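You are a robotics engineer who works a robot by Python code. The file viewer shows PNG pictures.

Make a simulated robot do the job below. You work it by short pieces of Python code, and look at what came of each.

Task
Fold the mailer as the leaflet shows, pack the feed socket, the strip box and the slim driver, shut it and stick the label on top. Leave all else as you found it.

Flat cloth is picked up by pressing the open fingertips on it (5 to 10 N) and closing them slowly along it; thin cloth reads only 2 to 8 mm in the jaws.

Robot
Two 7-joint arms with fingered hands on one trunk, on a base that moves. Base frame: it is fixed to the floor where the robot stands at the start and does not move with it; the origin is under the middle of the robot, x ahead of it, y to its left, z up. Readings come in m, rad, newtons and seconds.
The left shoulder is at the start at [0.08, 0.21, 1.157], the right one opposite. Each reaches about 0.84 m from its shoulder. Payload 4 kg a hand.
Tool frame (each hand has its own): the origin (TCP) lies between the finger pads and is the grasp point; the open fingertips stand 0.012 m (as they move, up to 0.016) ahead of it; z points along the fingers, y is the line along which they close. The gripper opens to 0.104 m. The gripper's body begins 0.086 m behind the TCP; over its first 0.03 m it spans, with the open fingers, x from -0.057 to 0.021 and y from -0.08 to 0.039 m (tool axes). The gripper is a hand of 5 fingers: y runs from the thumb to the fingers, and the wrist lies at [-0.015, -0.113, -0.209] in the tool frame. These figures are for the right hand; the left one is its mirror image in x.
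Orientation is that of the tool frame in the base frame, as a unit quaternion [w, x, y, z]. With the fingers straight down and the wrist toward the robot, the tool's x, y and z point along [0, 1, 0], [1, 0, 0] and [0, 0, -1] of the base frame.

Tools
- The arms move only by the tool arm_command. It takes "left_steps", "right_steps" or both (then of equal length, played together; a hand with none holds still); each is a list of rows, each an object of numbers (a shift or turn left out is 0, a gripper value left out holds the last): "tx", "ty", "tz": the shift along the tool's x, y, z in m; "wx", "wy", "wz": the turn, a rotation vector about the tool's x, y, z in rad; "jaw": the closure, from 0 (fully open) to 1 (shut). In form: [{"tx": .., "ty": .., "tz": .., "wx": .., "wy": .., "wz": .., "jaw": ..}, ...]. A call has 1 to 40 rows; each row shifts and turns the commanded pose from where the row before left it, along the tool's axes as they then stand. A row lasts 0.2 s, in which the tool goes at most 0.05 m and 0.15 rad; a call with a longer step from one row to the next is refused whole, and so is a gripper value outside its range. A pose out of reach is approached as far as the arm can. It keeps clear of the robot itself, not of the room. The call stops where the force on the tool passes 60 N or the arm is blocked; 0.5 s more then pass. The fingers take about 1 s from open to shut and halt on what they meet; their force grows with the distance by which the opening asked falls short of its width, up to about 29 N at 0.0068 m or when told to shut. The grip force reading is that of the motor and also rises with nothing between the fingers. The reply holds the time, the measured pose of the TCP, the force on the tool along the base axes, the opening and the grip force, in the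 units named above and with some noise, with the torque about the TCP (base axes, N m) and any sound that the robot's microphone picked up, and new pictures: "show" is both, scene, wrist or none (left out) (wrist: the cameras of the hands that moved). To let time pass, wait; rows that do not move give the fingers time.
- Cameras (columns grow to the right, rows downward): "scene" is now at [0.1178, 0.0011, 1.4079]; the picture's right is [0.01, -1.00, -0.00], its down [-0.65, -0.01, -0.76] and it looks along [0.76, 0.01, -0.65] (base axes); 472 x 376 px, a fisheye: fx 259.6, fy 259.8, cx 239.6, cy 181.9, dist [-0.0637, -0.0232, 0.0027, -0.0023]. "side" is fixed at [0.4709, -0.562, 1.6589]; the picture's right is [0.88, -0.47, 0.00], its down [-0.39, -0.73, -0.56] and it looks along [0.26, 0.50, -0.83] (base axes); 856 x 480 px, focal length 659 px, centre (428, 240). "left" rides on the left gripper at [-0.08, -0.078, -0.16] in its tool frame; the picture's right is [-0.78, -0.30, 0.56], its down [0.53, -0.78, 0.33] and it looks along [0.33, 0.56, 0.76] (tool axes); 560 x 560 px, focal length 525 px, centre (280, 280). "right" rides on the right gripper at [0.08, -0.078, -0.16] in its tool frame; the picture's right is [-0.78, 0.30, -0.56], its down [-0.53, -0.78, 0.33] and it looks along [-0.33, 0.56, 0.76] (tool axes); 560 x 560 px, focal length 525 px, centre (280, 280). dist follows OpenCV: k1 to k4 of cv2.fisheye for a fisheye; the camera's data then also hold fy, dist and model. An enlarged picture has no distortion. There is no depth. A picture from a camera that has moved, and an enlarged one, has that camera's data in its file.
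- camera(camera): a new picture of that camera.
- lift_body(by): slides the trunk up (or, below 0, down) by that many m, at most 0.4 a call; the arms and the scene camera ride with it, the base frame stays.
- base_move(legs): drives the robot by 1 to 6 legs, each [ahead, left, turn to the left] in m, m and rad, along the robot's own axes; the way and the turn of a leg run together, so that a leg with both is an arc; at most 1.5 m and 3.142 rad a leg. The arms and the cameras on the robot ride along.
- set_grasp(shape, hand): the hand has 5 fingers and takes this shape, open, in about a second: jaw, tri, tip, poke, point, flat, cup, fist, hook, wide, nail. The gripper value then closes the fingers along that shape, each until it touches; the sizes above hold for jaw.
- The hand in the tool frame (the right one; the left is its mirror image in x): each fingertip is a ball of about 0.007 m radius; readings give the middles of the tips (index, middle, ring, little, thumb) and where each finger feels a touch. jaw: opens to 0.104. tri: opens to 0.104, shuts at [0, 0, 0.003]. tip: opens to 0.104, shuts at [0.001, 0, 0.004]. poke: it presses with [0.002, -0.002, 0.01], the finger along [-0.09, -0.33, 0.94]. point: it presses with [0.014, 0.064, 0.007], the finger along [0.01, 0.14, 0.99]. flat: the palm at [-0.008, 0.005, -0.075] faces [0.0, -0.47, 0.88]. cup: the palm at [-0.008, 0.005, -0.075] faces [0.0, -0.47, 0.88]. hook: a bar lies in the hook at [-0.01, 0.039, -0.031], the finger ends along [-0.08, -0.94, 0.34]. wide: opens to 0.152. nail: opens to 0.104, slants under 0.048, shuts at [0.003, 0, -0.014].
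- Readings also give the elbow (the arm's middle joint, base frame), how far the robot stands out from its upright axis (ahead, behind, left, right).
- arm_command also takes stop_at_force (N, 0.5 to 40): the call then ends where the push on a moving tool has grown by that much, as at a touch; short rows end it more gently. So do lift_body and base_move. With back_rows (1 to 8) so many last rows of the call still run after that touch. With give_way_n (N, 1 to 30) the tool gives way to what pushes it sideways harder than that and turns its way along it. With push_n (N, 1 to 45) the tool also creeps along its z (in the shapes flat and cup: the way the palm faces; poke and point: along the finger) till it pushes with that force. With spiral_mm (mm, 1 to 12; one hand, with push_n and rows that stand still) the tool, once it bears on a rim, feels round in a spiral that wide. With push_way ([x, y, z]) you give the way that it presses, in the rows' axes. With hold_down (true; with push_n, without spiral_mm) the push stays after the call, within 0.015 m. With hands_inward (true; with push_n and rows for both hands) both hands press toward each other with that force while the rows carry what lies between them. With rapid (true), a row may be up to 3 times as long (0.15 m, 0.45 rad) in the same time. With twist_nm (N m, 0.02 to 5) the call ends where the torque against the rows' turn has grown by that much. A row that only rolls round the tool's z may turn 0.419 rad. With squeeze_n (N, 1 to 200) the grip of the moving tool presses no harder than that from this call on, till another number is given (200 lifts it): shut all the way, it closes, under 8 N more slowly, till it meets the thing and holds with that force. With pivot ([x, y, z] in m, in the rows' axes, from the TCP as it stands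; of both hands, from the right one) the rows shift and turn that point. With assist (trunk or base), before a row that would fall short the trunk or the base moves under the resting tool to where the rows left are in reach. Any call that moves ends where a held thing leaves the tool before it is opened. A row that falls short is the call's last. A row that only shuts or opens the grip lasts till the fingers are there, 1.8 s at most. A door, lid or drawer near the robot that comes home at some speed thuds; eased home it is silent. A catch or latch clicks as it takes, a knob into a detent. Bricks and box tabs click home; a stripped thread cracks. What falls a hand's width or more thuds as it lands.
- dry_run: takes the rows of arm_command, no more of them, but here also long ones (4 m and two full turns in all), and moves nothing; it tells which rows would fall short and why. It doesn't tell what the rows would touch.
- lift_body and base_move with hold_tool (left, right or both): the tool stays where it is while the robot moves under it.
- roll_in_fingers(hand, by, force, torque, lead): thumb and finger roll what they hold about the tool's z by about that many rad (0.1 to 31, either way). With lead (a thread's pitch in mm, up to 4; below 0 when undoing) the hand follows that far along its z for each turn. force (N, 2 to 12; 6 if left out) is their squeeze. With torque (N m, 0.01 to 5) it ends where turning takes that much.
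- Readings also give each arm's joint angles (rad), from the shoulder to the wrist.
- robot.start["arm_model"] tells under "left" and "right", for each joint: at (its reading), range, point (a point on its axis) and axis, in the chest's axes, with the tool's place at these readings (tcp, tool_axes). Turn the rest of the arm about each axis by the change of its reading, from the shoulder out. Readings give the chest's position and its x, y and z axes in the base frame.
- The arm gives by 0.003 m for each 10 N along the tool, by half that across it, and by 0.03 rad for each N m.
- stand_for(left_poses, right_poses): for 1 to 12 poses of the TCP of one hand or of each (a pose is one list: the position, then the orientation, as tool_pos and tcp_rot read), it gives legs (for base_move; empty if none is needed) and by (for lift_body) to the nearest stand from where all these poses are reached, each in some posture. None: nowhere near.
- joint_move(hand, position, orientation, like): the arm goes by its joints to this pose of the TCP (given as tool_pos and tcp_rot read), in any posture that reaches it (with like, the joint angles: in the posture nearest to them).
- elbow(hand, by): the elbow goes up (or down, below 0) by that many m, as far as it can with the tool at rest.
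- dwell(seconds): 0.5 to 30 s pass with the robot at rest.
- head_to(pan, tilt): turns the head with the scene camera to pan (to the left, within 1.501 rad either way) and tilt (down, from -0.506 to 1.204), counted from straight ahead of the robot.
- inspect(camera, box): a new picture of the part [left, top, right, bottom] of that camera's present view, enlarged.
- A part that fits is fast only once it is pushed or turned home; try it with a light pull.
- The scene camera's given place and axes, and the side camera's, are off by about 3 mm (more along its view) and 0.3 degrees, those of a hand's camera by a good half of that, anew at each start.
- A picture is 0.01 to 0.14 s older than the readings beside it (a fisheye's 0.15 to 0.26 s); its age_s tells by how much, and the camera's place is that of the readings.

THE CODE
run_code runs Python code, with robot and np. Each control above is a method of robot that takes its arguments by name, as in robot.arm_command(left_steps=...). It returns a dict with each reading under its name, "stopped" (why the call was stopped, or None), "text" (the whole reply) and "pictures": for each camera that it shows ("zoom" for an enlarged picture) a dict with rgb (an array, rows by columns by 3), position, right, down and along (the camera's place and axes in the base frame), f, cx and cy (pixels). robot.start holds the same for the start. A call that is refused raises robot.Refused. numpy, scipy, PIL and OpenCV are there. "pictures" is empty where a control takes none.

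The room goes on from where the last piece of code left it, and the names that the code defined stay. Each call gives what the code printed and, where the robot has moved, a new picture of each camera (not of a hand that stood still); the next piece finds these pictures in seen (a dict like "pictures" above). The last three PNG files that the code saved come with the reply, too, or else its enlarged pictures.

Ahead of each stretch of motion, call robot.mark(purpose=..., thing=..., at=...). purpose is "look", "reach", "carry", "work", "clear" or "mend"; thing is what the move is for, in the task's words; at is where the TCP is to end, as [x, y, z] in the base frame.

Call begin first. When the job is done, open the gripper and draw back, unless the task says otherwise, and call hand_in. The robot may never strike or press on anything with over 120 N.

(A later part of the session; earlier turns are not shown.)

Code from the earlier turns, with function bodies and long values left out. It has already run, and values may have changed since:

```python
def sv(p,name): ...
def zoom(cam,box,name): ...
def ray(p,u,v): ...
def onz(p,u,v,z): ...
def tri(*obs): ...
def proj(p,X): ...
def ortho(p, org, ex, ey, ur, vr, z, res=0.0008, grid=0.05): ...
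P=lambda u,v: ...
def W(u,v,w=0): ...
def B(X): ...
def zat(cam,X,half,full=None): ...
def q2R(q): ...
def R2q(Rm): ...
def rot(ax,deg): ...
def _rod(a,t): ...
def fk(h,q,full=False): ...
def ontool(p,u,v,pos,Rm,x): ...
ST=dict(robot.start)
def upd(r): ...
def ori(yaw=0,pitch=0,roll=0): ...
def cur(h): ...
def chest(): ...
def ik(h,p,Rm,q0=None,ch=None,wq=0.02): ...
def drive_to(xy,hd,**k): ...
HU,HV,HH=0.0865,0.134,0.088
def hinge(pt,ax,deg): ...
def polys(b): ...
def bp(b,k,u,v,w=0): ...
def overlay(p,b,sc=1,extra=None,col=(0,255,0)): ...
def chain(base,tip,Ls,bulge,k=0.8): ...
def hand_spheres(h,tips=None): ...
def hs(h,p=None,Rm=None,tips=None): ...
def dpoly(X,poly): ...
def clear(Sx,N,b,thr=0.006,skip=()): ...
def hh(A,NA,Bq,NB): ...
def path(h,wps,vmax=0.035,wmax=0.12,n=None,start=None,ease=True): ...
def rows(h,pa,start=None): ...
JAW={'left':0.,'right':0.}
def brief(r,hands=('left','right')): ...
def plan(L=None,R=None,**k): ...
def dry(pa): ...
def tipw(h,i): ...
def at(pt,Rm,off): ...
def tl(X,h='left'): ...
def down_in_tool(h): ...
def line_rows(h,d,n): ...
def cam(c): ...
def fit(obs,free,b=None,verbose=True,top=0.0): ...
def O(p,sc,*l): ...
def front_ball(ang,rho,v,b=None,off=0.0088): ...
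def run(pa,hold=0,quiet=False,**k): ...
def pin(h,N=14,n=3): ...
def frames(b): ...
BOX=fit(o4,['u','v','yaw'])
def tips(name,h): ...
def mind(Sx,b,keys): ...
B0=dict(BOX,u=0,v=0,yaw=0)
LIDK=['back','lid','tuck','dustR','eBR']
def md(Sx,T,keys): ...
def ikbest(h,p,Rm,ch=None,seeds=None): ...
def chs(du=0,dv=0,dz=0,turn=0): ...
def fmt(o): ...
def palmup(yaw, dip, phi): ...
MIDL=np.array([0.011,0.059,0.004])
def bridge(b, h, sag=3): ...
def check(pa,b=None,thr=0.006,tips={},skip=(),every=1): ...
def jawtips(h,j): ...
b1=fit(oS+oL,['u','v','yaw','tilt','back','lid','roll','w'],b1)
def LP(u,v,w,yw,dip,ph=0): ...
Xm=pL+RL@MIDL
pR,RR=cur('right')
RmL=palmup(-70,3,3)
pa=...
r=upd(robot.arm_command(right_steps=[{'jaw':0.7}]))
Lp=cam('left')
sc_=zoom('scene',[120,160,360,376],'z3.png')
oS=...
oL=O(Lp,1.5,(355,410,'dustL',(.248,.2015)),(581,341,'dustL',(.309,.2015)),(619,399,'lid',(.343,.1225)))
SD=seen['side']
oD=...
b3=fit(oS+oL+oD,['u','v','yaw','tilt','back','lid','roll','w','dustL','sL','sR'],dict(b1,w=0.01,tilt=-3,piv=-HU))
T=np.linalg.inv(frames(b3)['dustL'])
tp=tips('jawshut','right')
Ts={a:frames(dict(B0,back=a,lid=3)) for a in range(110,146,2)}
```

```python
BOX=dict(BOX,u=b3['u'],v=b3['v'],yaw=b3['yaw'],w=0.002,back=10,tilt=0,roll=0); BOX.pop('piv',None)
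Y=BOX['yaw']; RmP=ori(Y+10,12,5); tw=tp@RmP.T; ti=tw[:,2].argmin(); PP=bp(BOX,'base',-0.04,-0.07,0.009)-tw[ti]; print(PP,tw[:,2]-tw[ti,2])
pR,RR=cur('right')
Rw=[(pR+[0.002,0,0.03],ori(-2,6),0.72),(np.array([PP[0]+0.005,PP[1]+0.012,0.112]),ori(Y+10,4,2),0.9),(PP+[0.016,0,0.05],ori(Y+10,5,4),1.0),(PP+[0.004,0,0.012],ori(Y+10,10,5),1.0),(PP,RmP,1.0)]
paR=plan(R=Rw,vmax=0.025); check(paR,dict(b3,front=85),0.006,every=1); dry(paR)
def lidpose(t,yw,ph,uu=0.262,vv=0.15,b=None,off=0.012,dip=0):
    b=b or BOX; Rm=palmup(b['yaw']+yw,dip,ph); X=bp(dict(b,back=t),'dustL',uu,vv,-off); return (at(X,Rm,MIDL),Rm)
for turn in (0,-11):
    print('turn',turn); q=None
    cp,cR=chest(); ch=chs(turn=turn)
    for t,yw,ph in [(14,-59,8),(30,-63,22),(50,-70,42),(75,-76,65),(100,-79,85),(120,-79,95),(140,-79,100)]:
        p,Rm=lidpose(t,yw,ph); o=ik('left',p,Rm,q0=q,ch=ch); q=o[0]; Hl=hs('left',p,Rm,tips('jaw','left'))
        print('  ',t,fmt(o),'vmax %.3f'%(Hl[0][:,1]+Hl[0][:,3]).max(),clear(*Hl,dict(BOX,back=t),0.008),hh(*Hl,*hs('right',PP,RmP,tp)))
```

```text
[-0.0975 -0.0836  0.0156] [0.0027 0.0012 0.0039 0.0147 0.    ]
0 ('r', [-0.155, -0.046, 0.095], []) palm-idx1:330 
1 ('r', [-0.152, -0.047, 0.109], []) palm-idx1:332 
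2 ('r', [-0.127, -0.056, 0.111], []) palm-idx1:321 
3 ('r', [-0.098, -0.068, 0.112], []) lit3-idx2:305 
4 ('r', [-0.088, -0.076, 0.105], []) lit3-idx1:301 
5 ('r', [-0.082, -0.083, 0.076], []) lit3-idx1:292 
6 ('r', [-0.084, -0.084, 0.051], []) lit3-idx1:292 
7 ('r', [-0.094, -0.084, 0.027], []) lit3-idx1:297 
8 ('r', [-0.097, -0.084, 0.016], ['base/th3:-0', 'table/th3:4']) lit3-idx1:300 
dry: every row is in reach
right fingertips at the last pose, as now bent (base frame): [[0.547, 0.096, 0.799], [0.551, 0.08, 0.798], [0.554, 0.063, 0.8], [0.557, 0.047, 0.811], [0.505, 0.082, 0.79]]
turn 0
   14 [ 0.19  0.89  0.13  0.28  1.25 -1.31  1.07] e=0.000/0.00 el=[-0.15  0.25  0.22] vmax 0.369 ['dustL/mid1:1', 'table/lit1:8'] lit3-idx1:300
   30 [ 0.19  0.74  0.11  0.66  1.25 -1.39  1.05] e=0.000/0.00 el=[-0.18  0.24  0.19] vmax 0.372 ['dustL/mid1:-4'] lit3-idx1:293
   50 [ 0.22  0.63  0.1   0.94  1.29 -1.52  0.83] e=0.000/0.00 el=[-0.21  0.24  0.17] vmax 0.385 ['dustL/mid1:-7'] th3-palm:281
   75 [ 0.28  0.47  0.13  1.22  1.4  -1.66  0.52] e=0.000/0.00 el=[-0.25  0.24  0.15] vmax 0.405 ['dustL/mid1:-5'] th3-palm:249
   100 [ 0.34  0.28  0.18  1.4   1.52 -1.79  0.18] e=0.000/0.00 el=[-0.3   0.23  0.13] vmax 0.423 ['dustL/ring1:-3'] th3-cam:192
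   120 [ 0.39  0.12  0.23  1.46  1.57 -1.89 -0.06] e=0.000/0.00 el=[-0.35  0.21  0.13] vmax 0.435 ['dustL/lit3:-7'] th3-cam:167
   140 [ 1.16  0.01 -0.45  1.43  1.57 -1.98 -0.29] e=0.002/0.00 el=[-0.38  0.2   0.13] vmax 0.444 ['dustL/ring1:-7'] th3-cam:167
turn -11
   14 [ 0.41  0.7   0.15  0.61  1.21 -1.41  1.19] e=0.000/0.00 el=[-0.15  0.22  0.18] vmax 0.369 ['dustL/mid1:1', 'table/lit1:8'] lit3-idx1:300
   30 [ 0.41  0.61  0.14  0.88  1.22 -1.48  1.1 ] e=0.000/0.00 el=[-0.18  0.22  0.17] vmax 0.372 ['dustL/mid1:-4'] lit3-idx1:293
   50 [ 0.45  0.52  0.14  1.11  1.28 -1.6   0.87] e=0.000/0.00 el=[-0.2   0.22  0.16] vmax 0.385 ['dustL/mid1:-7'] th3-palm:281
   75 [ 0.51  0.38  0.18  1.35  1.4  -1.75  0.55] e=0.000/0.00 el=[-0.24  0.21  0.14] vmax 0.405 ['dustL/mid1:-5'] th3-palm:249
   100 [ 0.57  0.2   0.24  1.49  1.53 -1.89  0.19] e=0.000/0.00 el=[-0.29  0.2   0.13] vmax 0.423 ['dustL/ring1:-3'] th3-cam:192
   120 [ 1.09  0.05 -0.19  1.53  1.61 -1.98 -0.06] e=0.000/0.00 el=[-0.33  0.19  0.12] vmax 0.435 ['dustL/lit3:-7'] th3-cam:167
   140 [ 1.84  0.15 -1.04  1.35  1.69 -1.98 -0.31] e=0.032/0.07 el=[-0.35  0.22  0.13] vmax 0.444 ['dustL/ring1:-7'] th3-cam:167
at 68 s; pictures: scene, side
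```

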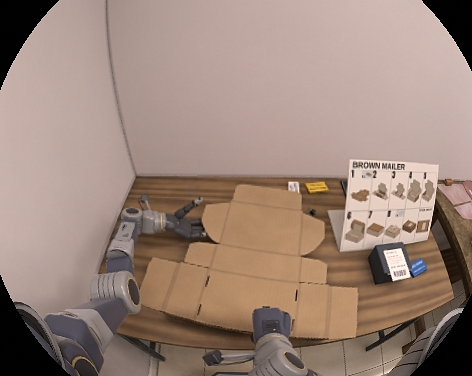

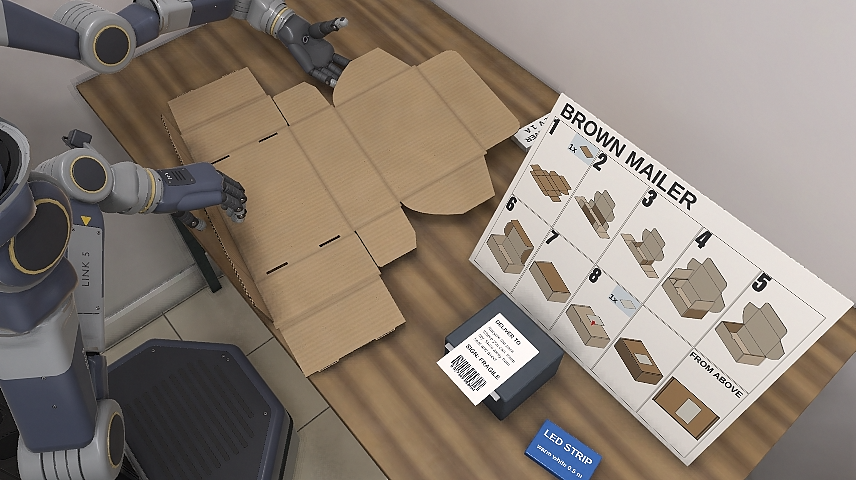

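```python
robot.mark(purpose='reach',thing='mailer base (hold down)',at=W(*PP).tolist())
Rw[-1]=(PP+[0,0,0.001],RmP,1.0); paR=plan(R=Rw,vmax=0.025)
r=run(paR); r=pin('right',27,4); brief(r,['left']); print(ST['right_fingertips'])
Lp=cam('left'); sv(overlay(Lp,BOX,1.5),'z2.png')
sc_=zoom('scene',[120,160,360,376],'z3.png'); sv(overlay(sc_,BOX,2),'z3.png')
```

```text
t=70.4 stopped: None
  right [-0.0956 -0.0831  0.0171] F [ 0.7 -0.3  1. ] w 0.0001 g 16.3 q [-0.36 -0.46 -0.23  2.06 -0.6  -0.89  0.79]
   | left_touch: [[-0.0046, 0.0455, 0.0063], -, -, -, -]
   | right joints allow a turn about the tool's z of: [1.222, -1.92]
t=71.5 stopped: None
  right [-0.0946 -0.0834  0.0119] F [-5.7 -1.7 25. ] w 0.0001 g 16.2 q [-0.35 -0.46 -0.23  2.03 -0.62 -0.84  0.82]
   | left_mean force: [0.07, 0.02, -2.0]
   | left_touch: [[-0.0054, 0.0442, 0.0069], -, -, [0.0451, 0.0428, -0.0323], -]
   | right_mean force: [-2.55, -2.53, 14.77]
   | right_still pressing with: 27
   | right_touch: [-, [-0.0133, -0.0002, 0.007], -, -, [0.0015, -0.0009, 0.0061]]
   | right joints allow a turn about the tool's z of: [1.396, -1.92]
t=71.5 stopped: None
  left [0.2261 0.1066 0.0856] F [ 0.5 -0.  -1.8] w 0.101 g 0.2 q [ 0.21  0.9   0.1   0.28  1.21 -1.33  1.19]
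   | left_mean force: [0.07, 0.02, -2.0]
   | left_touch: [[-0.0054, 0.0442, 0.0069], -, -, [0.0451, 0.0428, -0.0323], -]
   | right_mean force: [-2.55, -2.53, 14.77]
   | right_still pressing with: 27
   | right_touch: [-, [-0.0133, -0.0002, 0.007], -, -, [0.0015, -0.0009, 0.0061]]
   | right joints allow a turn about the tool's z of: [1.396, -1.92]
[[0.0062, 0.0049, 0.0043], [-0.0105, 0.0025, 0.0015], [-0.0281, 0.0044, 0.0001], [-0.0424, 0.0056, -0.0118], [-0.0005, -0.0003, 0.0008]]
at 72 s; pictures: scene, right, side, z2.png, z3.png
```

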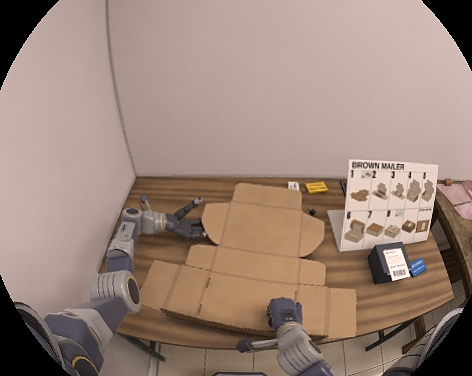

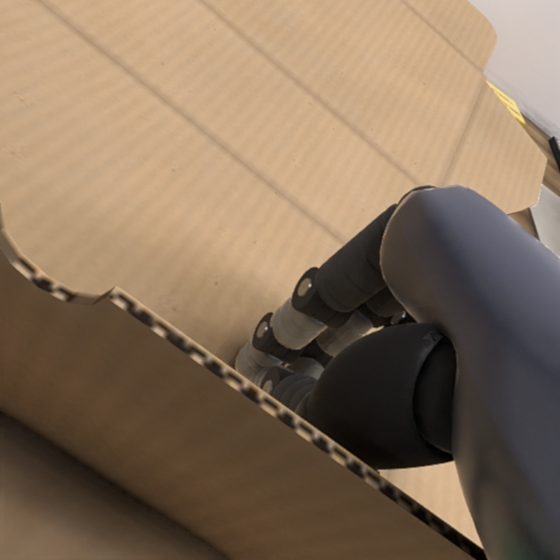

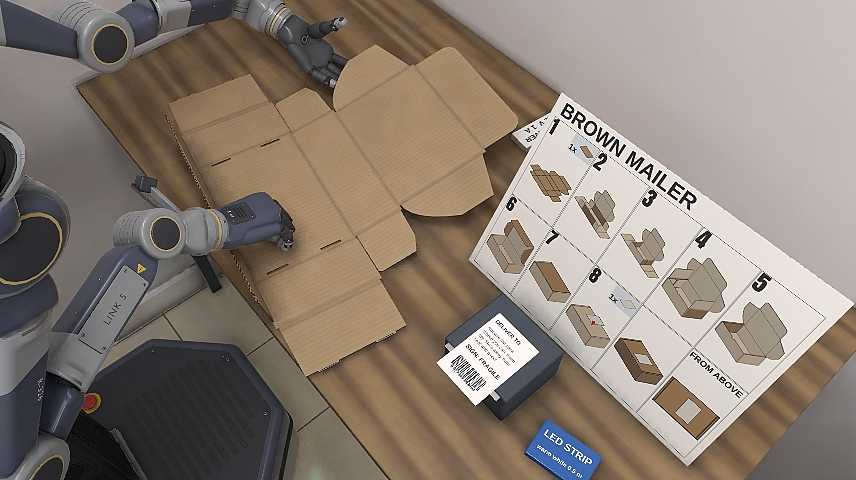

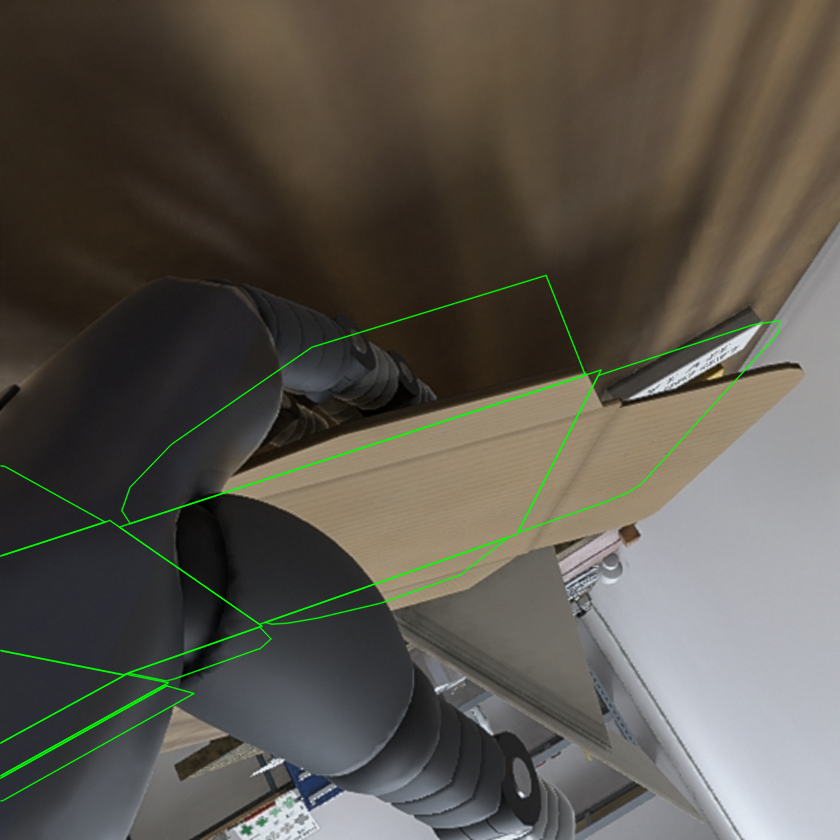

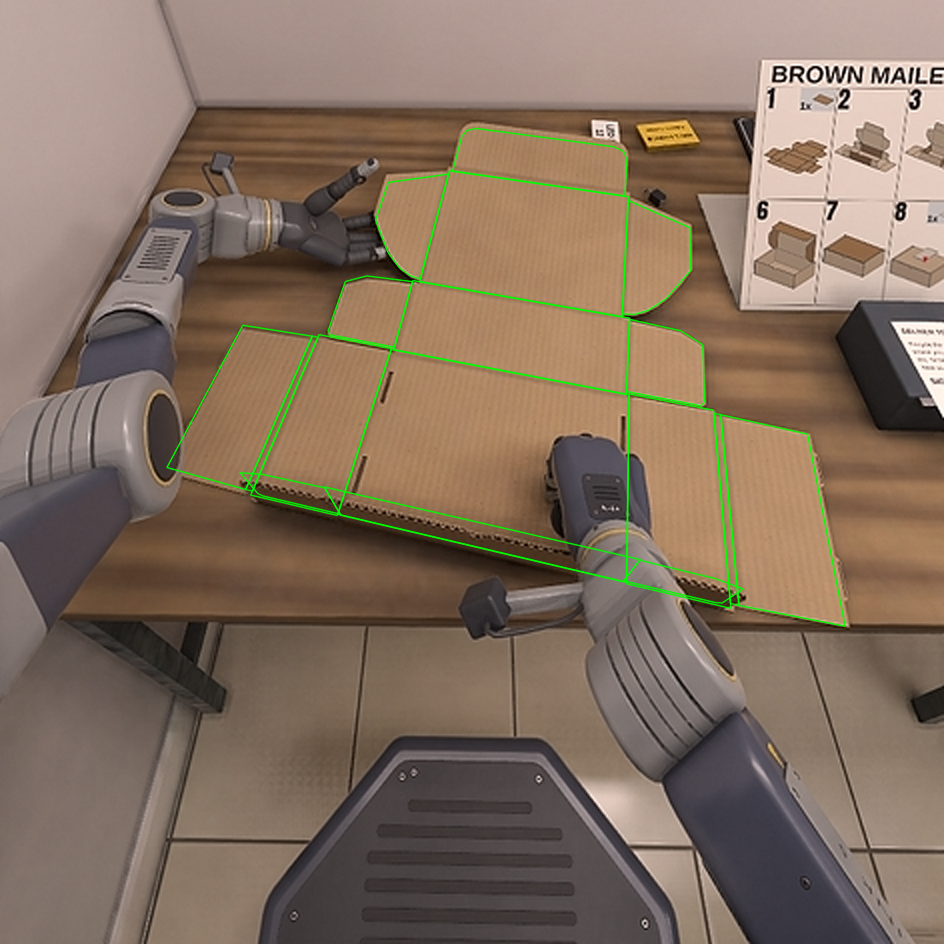

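```python
print(ST['left_fingertips'])
Lw=[lidpose(16,-59,8,0.258,0.148),lidpose(30,-62,22,0.258,0.143),lidpose(50,-69,42,0.258,0.143),lidpose(66,-73,57,0.258,0.143)]
pa=plan(L=Lw,vmax=0.025,wmax=0.11); dry(pa)
robot.mark(purpose='work',thing='mailer back wall and lid',at=W(*pa['left'][-1][0]).tolist())
r=run(pa,hold=2); print(ST['left_fingertips'])
Lp=cam('left'); sv(overlay(Lp,dict(BOX,back=60,lid=5),1.5),'z2.png')
sc_=zoom('scene',[120,130,360,376],'z3.png'); sv(overlay(sc_,dict(BOX,back=60,lid=5),2),'z3.png')
```

```text
[[-0.0054, 0.0498, 0.005], [0.0094, 0.0595, 0.0045], [0.027, 0.0584, -0.0002], [0.0431, 0.0585, -0.0203], [-0.0006, -0.0588, 0.002]]
dry: every row is in reach
left fingertips at the last pose, as now bent (base frame): [[0.722, 0.306, 0.954], [0.721, 0.304, 0.936], [0.712, 0.305, 0.921], [0.702, 0.322, 0.905], [0.626, 0.316, 1.005]]
t=74.4 stopped: None
  left [0.0987 0.1072 0.1943] F [ 1.5  1.  -2. ] w 0.1013 g 0.1 q [ 0.23  0.5   0.13  1.17  1.34 -1.58  0.65]
   | left_mean force: [0.96, 1.45, -1.73]
   | left_touch: [[-0.0047, 0.0428, 0.0069], -, -, [0.0454, 0.0405, -0.0347], -]
   | right_mean force: [-3.83, -5.27, 26.42]
   | right_still pressing with: 27
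   | right_touch: [-, [-0.0127, 0.0, 0.0061], -, -, [0.0007, 0.0003, 0.0059]]
   | left joints allow a turn about the tool's z of: [1.571, -1.396]
[[-0.0054, 0.0485, 0.0053], [0.0094, 0.0595, 0.0045], [0.027, 0.0584, -0.0002], [0.043, 0.0576, -0.0194], [-0.0006, -0.0588, 0.002]]
at 74 s; pictures: scene, left, side, z2.png, z3.png
```

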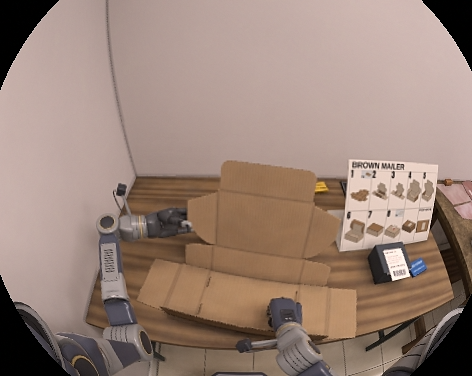

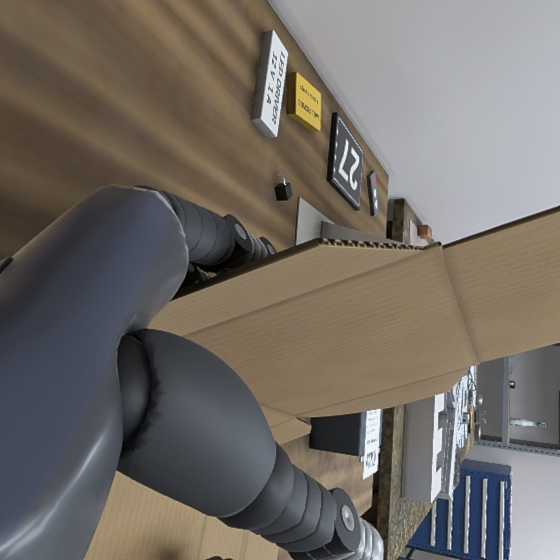

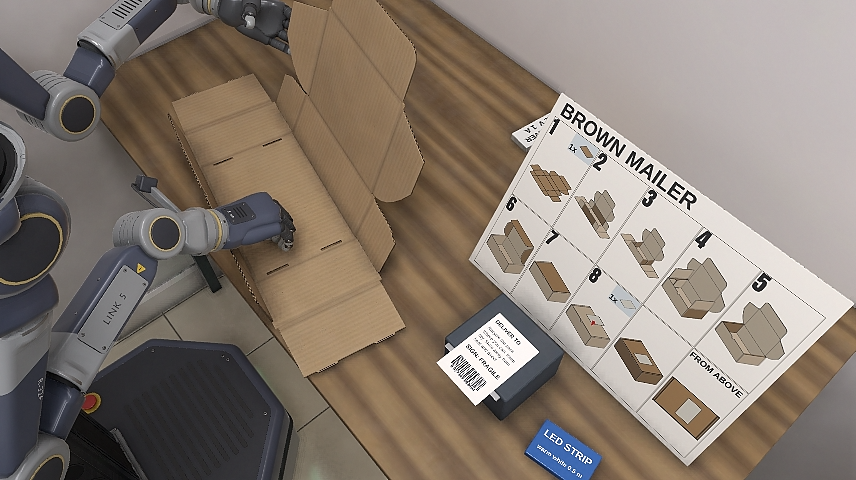

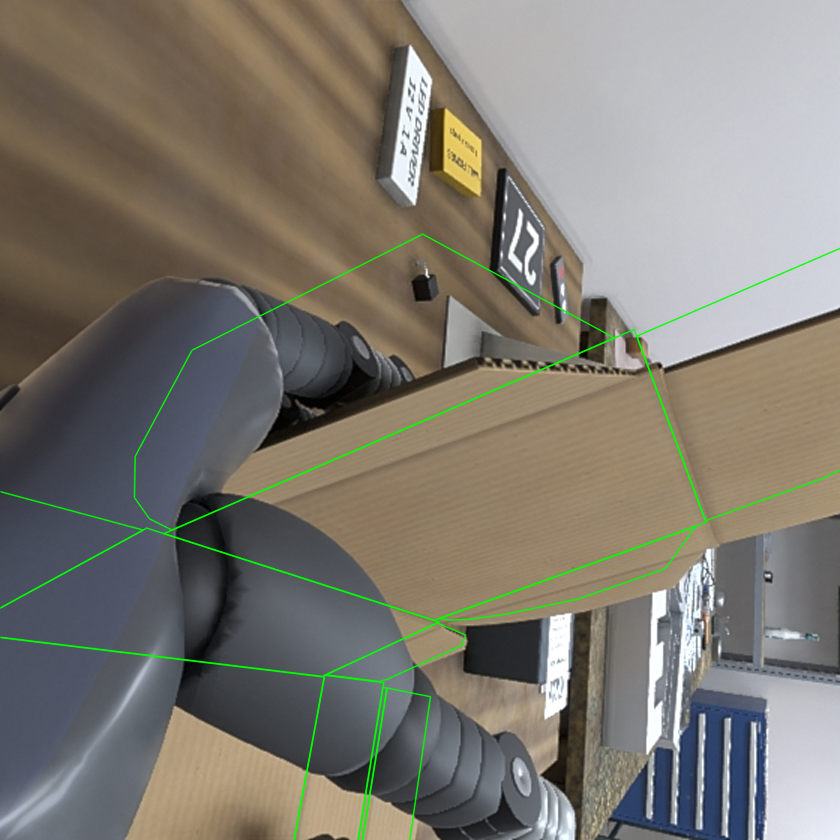

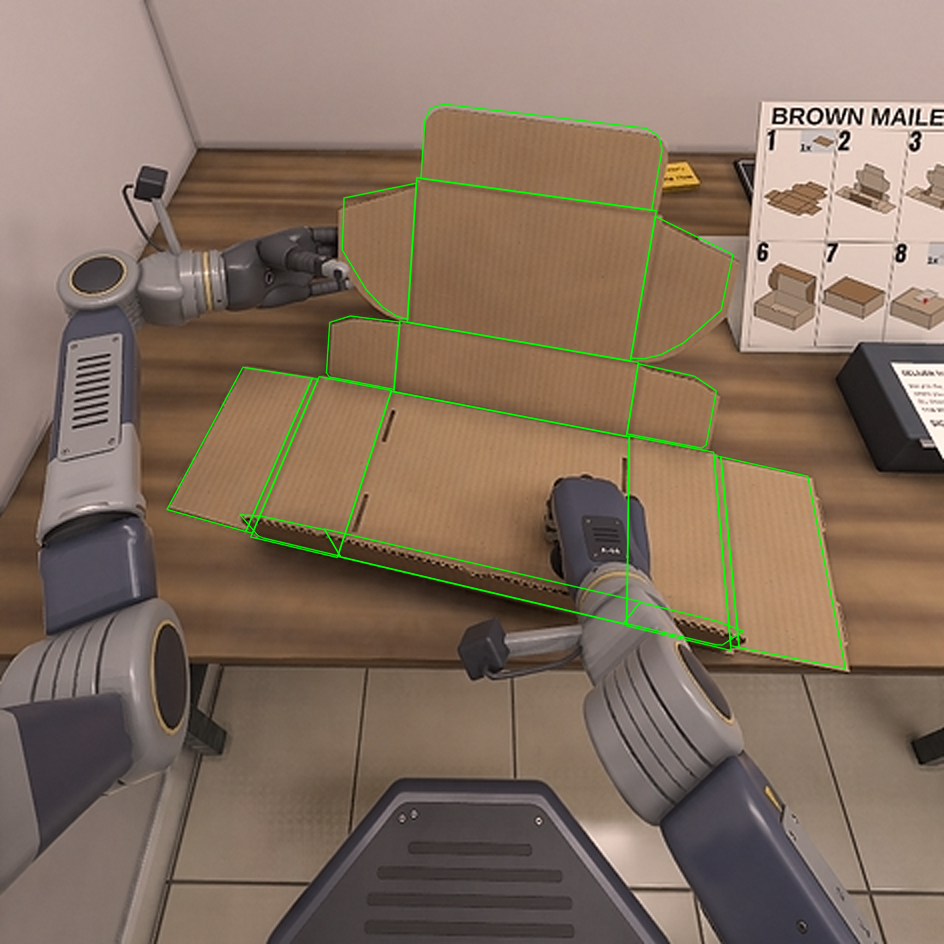

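```python
Lw=[lidpose(85,-75,78,0.263,0.143),lidpose(103,-74,95,0.27,0.143),lidpose(120,-72,106,0.274,0.143)]
pa=plan(L=Lw,vmax=0.028,wmax=0.11); dry(pa); check(pa,lambda i:dict(BOX,back=66+54*(i+1)/len(pa['left'])),0.004,every=2,skip=('dustL',))
robot.mark(purpose='work',thing='mailer back wall and lid',at=W(*pa['left'][-1][0]).tolist())
r=run(pa,hold=2); print(ST['left_fingertips'],B(ST['left_elbow']))
sd=zoom('side',[120,0,480,380],'z2.png'); sv(overlay(sd,dict(BOX,back=118,lid=5),1.5),'z2.png')
sc_=zoom('scene',[120,130,360,376],'z3.png'); sv(overlay(sc_,dict(BOX,back=118,lid=5),2),'z3.png')
```

```text
dry: every row is in reach
left fingertips at the last pose, as now bent (base frame): [[0.541, 0.295, 0.964], [0.556, 0.297, 0.951], [0.56, 0.303, 0.935], [0.562, 0.323, 0.921], [0.439, 0.3, 0.931]]
0 ('l', [0.091, 0.108, 0.196], []) th3-palm:247 
2 ('l', [0.057, 0.114, 0.199], []) th3-cam:228 
4 ('l', [0.019, 0.12, 0.198], []) th3-cam:198 
6 ('l', [-0.022, 0.126, 0.191], []) th3-cam:169 
8 ('l', [-0.067, 0.133, 0.173], []) th3-cam:146 
9 ('l', [-0.079, 0.135, 0.166], []) th3-cam:143 
t=77.4 stopped: None
  left [-0.0802  0.1334  0.167 ] F [1.3 0.9 0.3] w 0.1012 g 0.0 q [ 0.33 -0.01  0.27  1.57  1.66 -1.76 -0.26]
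   | left_mean force: [1.01, 1.29, 0.07]
   | left_touch: [-, -, -, [0.047, 0.0376, -0.0448], -]
   | right_mean force: [-2.13, -4.43, 25.34]
   | right_still pressing with: 27
   | right_touch: [-, [-0.0128, 0.0002, 0.0056], -, -, [0.0009, -0.0003, 0.0059]]
   | left joints allow a turn about the tool's z of: [0.873, -1.222]
[[-0.0065, 0.0596, 0.0012], [0.0094, 0.0595, 0.0045], [0.027, 0.0601, 0.0006], [0.0414, 0.054, -0.0178], [-0.0006, -0.0588, 0.002]] [-0.386   0.1982  0.1269]
at 77 s; pictures: scene, left, side, z2.png, z3.png
```

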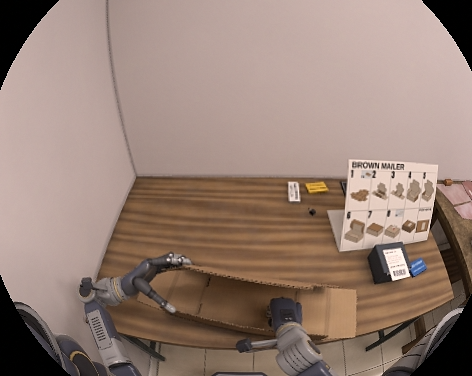

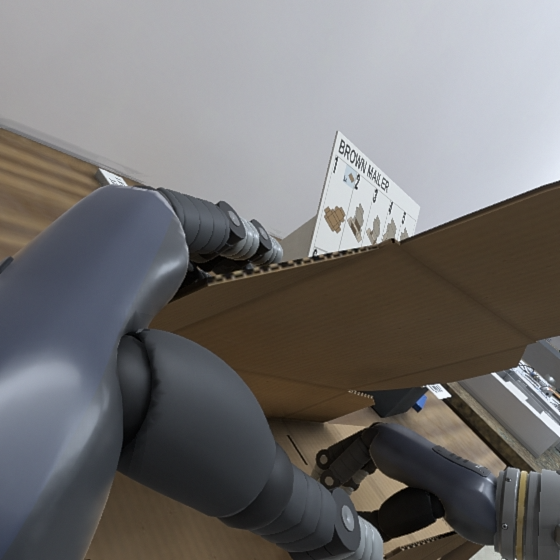

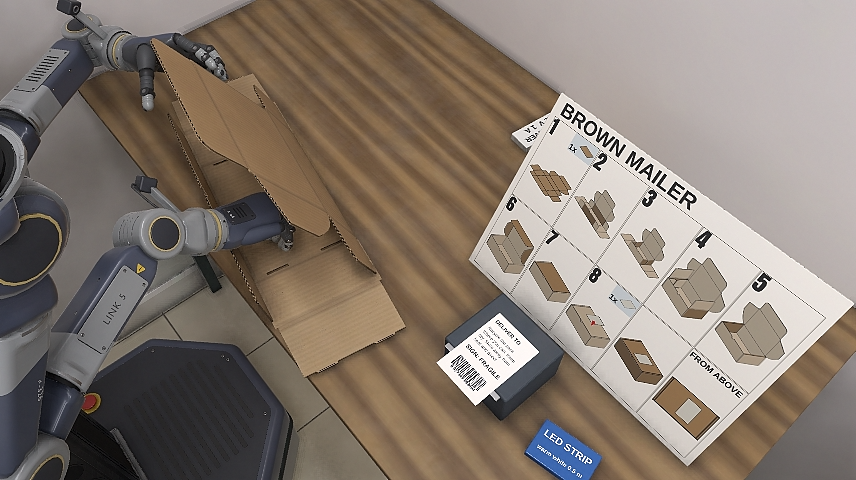

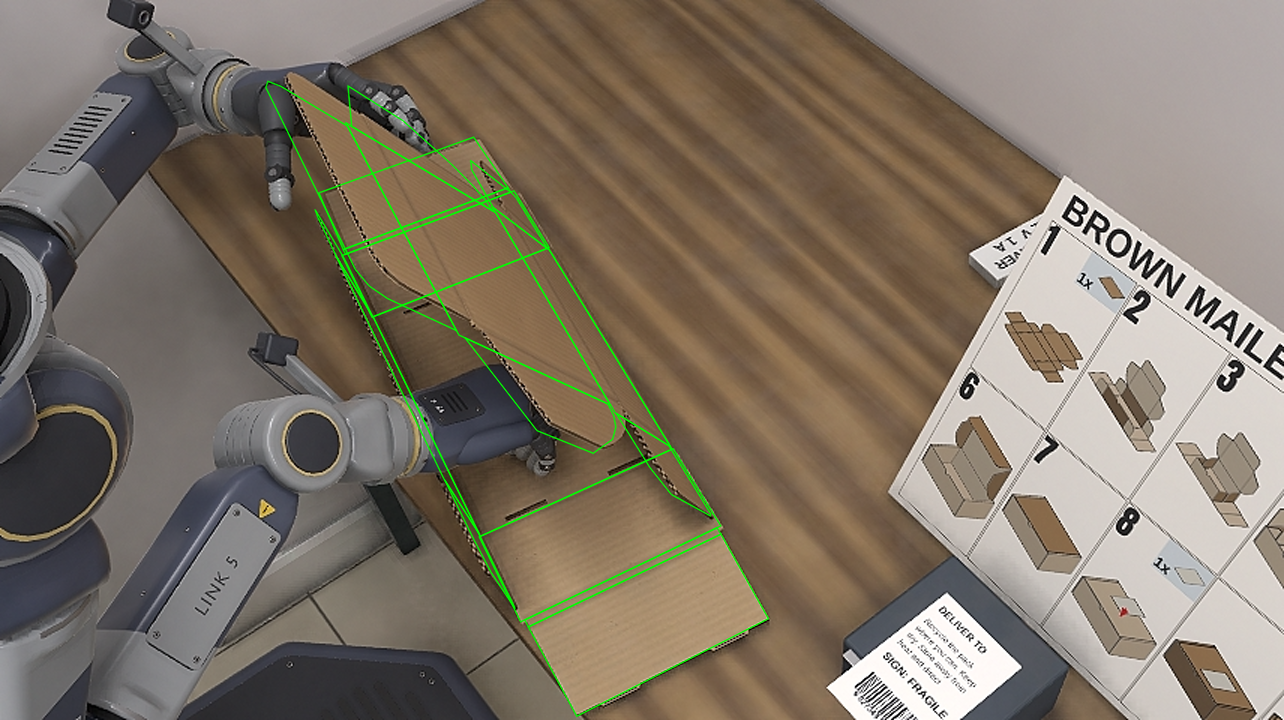

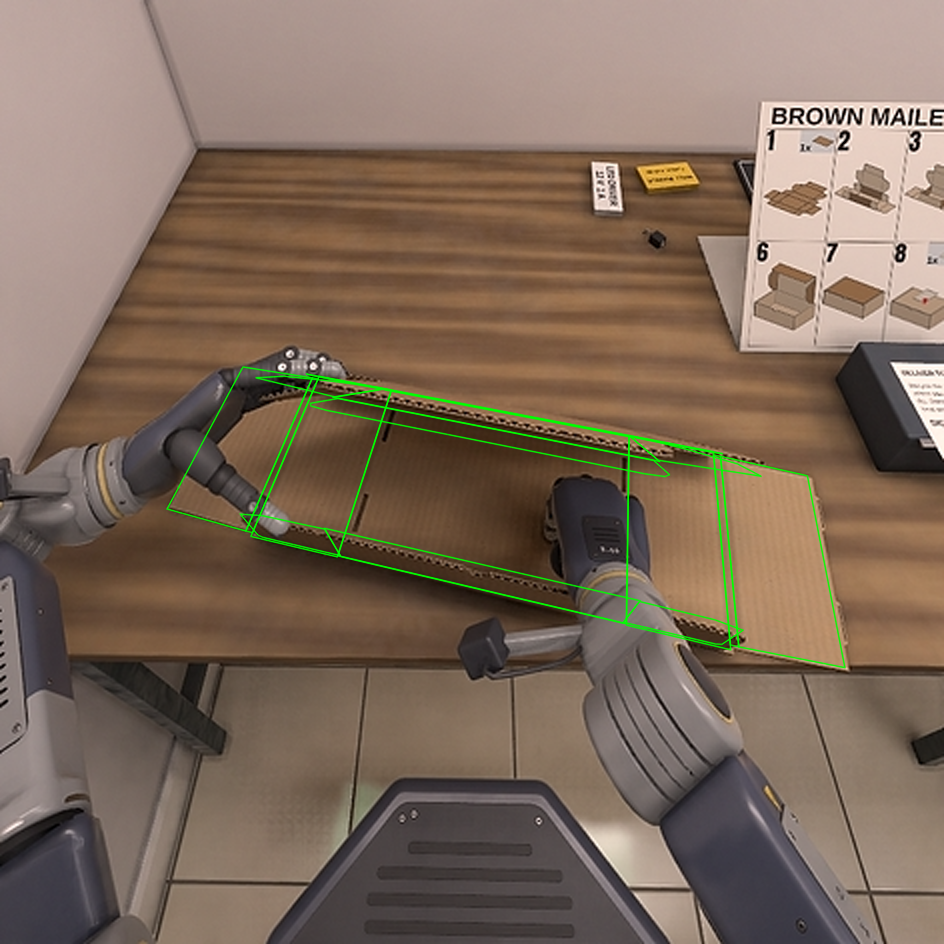

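```python
BOX['front']=83
Lw=[lidpose(130,-71,109,0.275,0.143),lidpose(139,-70,110,0.276,0.143)]
pa=plan(L=Lw,vmax=0.018,wmax=0.11); dry(pa); check(pa,lambda i:dict(BOX,back=117+18*(i+1)/len(pa['left']),lid=4),0.012,skip=('dustL',))
print(clear(*hs('right'),dict(BOX,back=135,lid=4),0.02))
robot.mark(purpose='work',thing='mailer back wall and lid',at=W(*pa['left'][-1][0]).tolist())
r=run(pa,hold=3); print(ST['left_fingertips'],B(ST['left_elbow']))
sd=zoom('side',[120,0,480,380],'z2.png'); sv(overlay(sd,dict(BOX,back=135,lid=4),1.5),'z2.png')
sc_=zoom('scene',[120,130,360,376],'z3.png'); sv(overlay(sc_,dict(BOX,back=135,lid=4),2),'z3.png')
```

```text
dry: every row is in reach
left fingertips at the last pose, as now bent (base frame): [[0.499, 0.297, 0.931], [0.504, 0.297, 0.915], [0.51, 0.303, 0.9], [0.508, 0.323, 0.886], [0.389, 0.297, 0.887]]
0 ('l', [-0.087, 0.135, 0.162], []) th3-cam:140 
1 ('l', [-0.1, 0.138, 0.153], []) th3-cam:139 
2 ('l', [-0.112, 0.14, 0.143], []) th3-cam:139 
3 ('l', [-0.124, 0.142, 0.133], []) th3-cam:141 
4 ('l', [-0.13, 0.143, 0.127], []) th3-cam:142 
['base/idx3:1', 'front/cuff:5', 'lid/palm:-10', 'tuck/wrist:-11', 'eFR/palm:11', 'dustR/palm:-6', 'table/idx3:4']
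t=79.2 stopped: None
  left [-0.1311  0.1442  0.1274] F [ 2.9 -0.3  2.9] w 0.1012 g 0.1 q [ 0.38 -0.15  0.32  1.54  1.68 -1.85 -0.48]
   | left_mean force: [2.78, 0.32, 2.09]
   | left_touch: [-, -, [0.0295, 0.0568, 0.0034], [0.0436, 0.0479, -0.0143], -]
   | right_mean force: [-2.31, -3.99, 25.26]
   | right_still pressing with: 27
   | right_touch: [-, [-0.0131, -0.0005, 0.0069], [-0.0318, 0.0014, 0.0083], -, [0.0015, -0.0001, 0.0064]]
   | left joints allow a turn about the tool's z of: [0.349, -1.222]
[[-0.0065, 0.0596, 0.0012], [0.0094, 0.0595, 0.0045], [0.027, 0.0617, 0.0002], [0.0411, 0.0526, -0.0172], [-0.0006, -0.0588, 0.002]] [-0.4242  0.1762  0.1315]
at 79 s; pictures: scene, left, side, z2.png, z3.png
```

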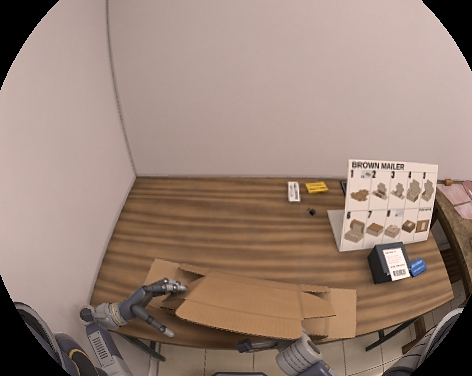

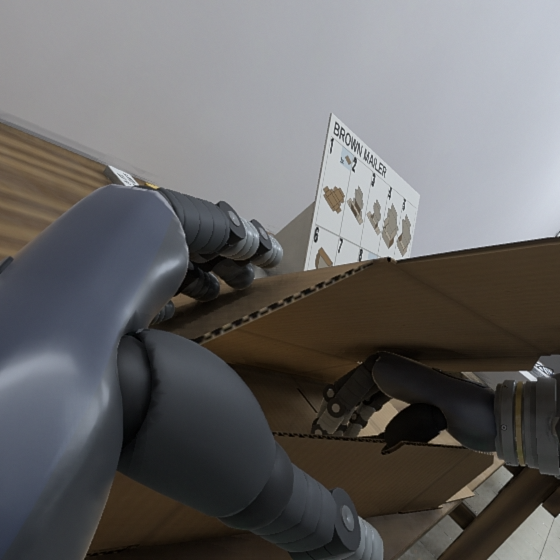

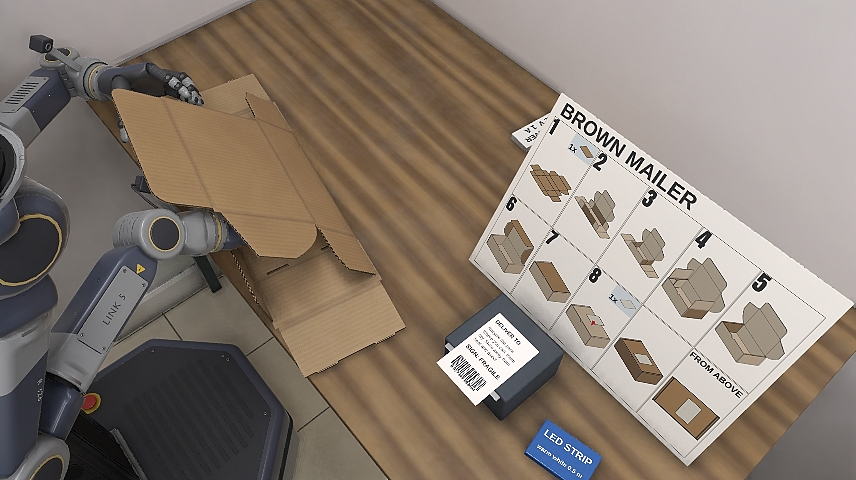

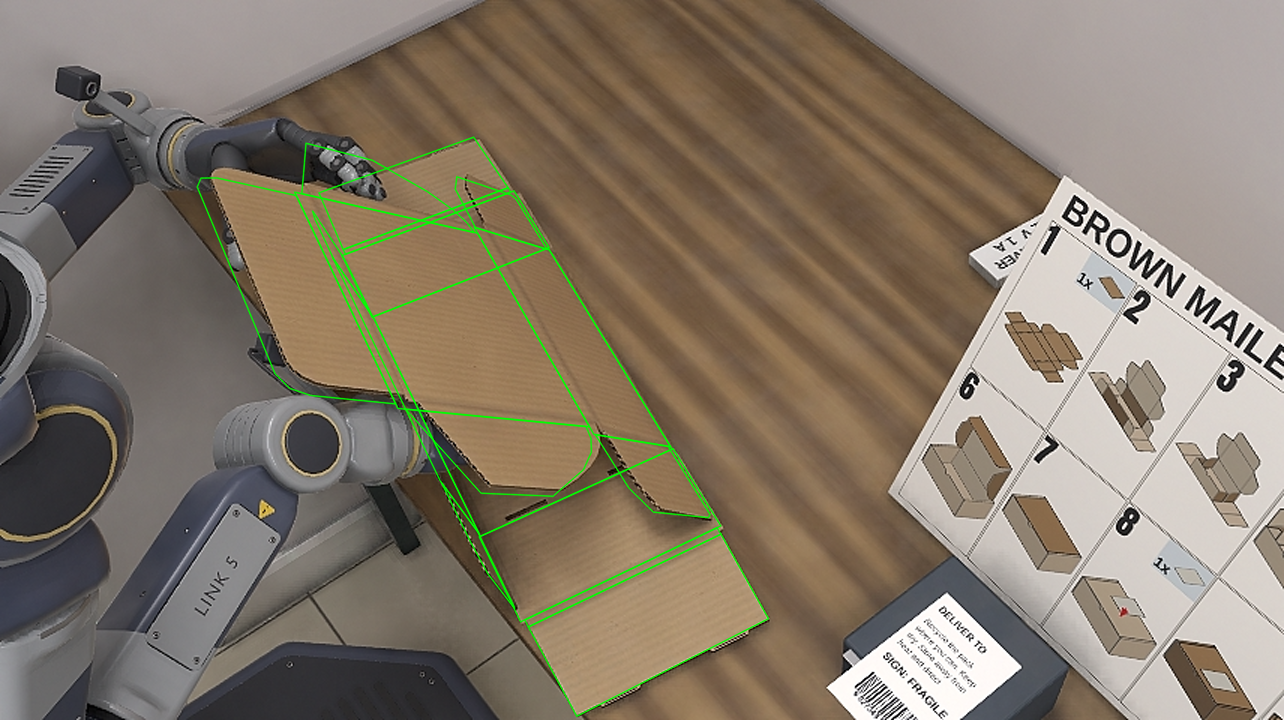

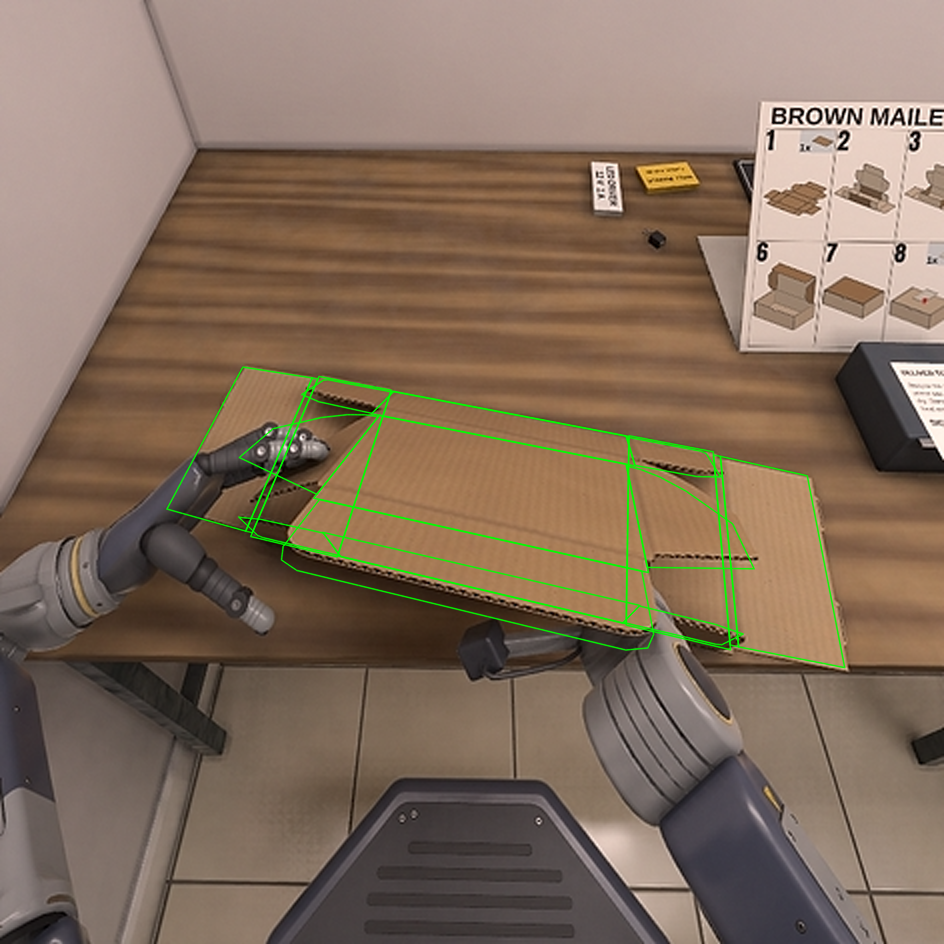

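```python
BOX.update(back=86,lid=0,dustL=8)
IDX=lambda h,j: jawtips(h,j)[0]
def earB(h,ang,r=0.06,ht=0.058,j=0.45,roll=55,yaw=0,b=None,off=0.0105):
    b=b or BOX; s=1 if h=='left' else -1; n='eBL' if s>0 else 'eBR'
    Rm=ori(b['yaw']-s*yaw,0,-s*roll); X=bp(dict(b,**{n:ang}),n,HU+ht,s*(0.131+r),-off); return (at(X,Rm,IDX(h,j)),Rm,j)
def earF(h,ang,r=0.06,ht=0.055,j=0.45,roll=55,yaw=0,b=None,off=0.011):
    b=b or BOX; s=1 if h=='left' else -1; n='eFL' if s>0 else 'eFR'
    Rm=ori(b['yaw']-s*yaw,0,-s*roll); X=bp(dict(b,**{n:ang}),n,-HU-ht,s*(0.131+r),-off); return (at(X,Rm,jawtips(h,j)[4]),Rm,j)
Lw=[lidpose(120,-72,106,0.274,0.146),lidpose(100,-72,98,0.27,0.155),lidpose(82,-70,95,0.24,0.175,dip=12),earB('left',-12,r=0.06,j=0.35)]
pa=plan(L=Lw,vmax=0.035,wmax=0.12); n=len(pa['left']); dry(pa)
check(pa,lambda i:dict(BOX,back=max(86,132-52*(i+1)/6)),0.01)
for ang in (0,30,60,90,115,133):
    p,Rm,j=earB('left',ang); Hl=hs('left',p,Rm,jawtips('left',j)); print(ang,fmt(ik('left',p,Rm)),clear(*Hl,dict(BOX,eBL=ang),0.012),hh(*Hl,*hs('right')))
for ang in (-15,0,30,60,90,115,133):
    p,Rm,j=earF('left',ang); Hl=hs('left',p,Rm,jawtips('left',j)); print(ang,fmt(ik('left',p,Rm)),clear(*Hl,dict(BOX,eBL=85,eFL=max(0,ang)),0.012),hh(*Hl,*hs('right')))
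```

```text
dry: every row is in reach
left fingertips at the last pose, as now bent (base frame): [[0.683, 0.347, 0.837], [0.683, 0.355, 0.822], [0.685, 0.368, 0.811], [0.675, 0.39, 0.809], [0.565, 0.347, 0.832]]
0 ('l', [-0.118, 0.143, 0.139], ['dustL/idx1:1']) th3-cam:141 
1 ('l', [-0.091, 0.14, 0.159], ['dustL/idx1:-1']) th3-cam:144 
2 ('l', [-0.061, 0.138, 0.175], ['dustL/idx1:-4']) th3-cam:154 
3 ('l', [-0.028, 0.137, 0.187], ['dustL/idx1:-8']) th3-cam:171 
4 ('l', [0.004, 0.138, 0.183], ['dustL/mid2:-8']) th3-cam:193 
5 ('l', [0.031, 0.142, 0.168], ['dustL/mid2:9']) th3-cam:215 
6 ('l', [0.043, 0.146, 0.147], []) th3-palm:227 
7 ('l', [0.051, 0.149, 0.117], []) th3-palm:229 
8 ('l', [0.055, 0.153, 0.078], []) th3-idx1:235 
9 ('l', [0.056, 0.155, 0.055], []) th3-idx1:236 
0 [ 0.31  0.31  0.15  1.29  1.04 -1.49 -0.32] e=0.000/0.00 el=[-0.3   0.23  0.13] ['eBL/idx3:3'] th3-idx1:239
30 [ 0.31  0.23  0.18  1.4   1.05 -1.54 -0.32] e=0.000/0.00 el=[-0.32  0.22  0.13] ['eBL/idx3:4'] th3-idx1:234
60 [ 0.29  0.12  0.2   1.52  1.07 -1.54 -0.3 ] e=0.000/0.00 el=[-0.35  0.21  0.13] ['eBL/idx3:4'] th3-idx1:216
90 [ 0.24  0.03  0.18  1.62  1.08 -1.49 -0.27] e=0.000/0.00 el=[-0.38  0.2   0.13] ['eBL/idx3:4'] idx3-idx1:188
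115 [ 0.2  -0.02  0.13  1.66  1.07 -1.41 -0.23] e=0.000/0.00 el=[-0.39  0.2   0.13] ['eBL/idx3:3'] idx3-idx1:162
133 [ 0.16 -0.02  0.1   1.66  1.06 -1.34 -0.19] e=0.000/0.00 el=[-0.39  0.2   0.13] ['eBL/idx2:3'] th3-idx1:144
-15 [ 0.36 -0.08  0.33  1.69  1.12 -1.71 -0.42] e=0.000/0.00 el=[-0.41  0.19  0.13] [] th3-cam:204
0 [ 0.36 -0.03  0.32  1.65  1.11 -1.71 -0.4 ] e=0.000/0.00 el=[-0.39  0.19  0.13] ['eFL/th3:3'] th3-cam:211
30 [ 0.34  0.04  0.27  1.61  1.09 -1.65 -0.36] e=0.000/0.00 el=[-0.37  0.2   0.13] ['eFL/th3:4'] th3-cam:217
60 [ 0.29  0.07  0.22  1.59  1.08 -1.57 -0.3 ] e=0.000/0.00 el=[-0.37  0.2   0.13] ['eFL/th3:4'] idx3-idx1:211
90 [ 0.23  0.05  0.17  1.61  1.07 -1.47 -0.24] e=0.000/0.00 el=[-0.37  0.2   0.13] ['eFL/th3:3', 'eBL/idx3:-5'] th3-palm:184
115 [ 0.18 -0.    0.12  1.66  1.07 -1.4  -0.2 ] e=0.000/0.00 el=[-0.39  0.2   0.13] ['eFL/th3:3', 'eBL/idx2:-8'] th3-idx1:158
133 [ 0.17 -0.05  0.09  1.7   1.06 -1.35 -0.19] e=0.000/0.00 el=[-0.4   0.2   0.13] ['eFL/th3:3', 'eBL/mid1:-9'] idx3-idx1:142
at 79 s; pictures: scene, side
```

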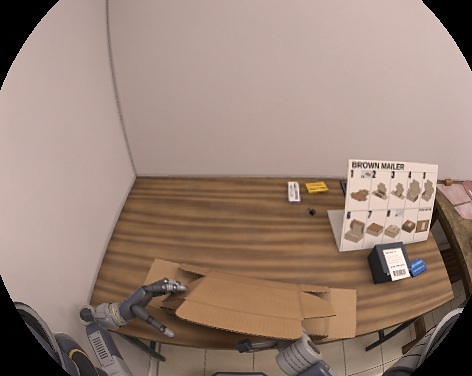

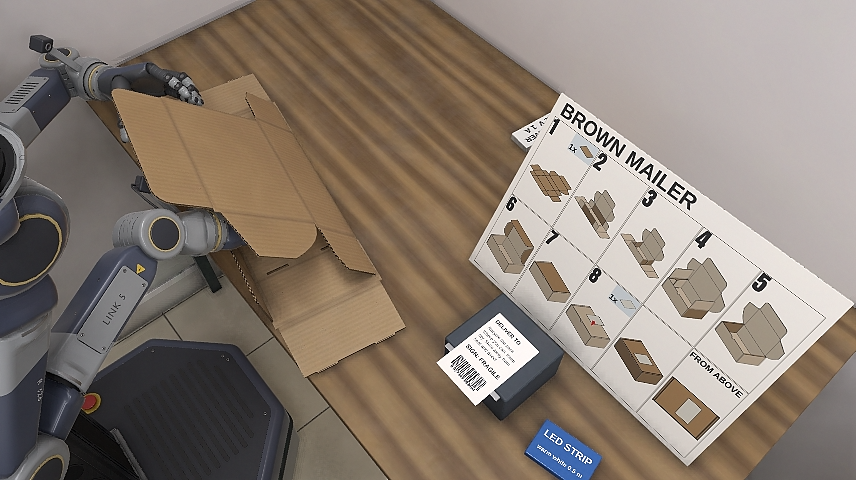

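```python
Lw=[lidpose(120,-72,106,0.274,0.146),lidpose(100,-72,98,0.27,0.15),lidpose(76,-70,92,0.245,0.168,dip=10),earB('left',-17,r=0.06,j=0.35)]
pa=plan(L=Lw,vmax=0.035,wmax=0.12)
robot.mark(purpose='reach',thing='mailer back left ear',at=W(*pa['left'][-1][0]).tolist())
r=run(pa)
sd=zoom('side',[120,0,480,380],'z2.png'); sv(overlay(sd,BOX,1.5),'z2.png')
sc_=zoom('scene',[120,130,360,376],'z3.png'); sv(overlay(sc_,BOX,2),'z3.png')
```

```text
t=82.5 stopped: None
  left [0.0607 0.1515 0.0534] F [ 0.6 -0.1 -0.3] w 0.0677 g 0.0 q [ 0.3   0.34  0.11  1.25  1.05 -1.46 -0.31]
   | right_still pressing with: 27
   | right_touch: [-, [-0.0124, 0.0, 0.0056], [-0.0318, 0.0024, 0.0081], -, [0.0011, -0.0002, 0.0059]]
   | left joints allow a turn about the tool's z of: [1.222, -2.618]
at 83 s; pictures: scene, left, side, z2.png, z3.png
```

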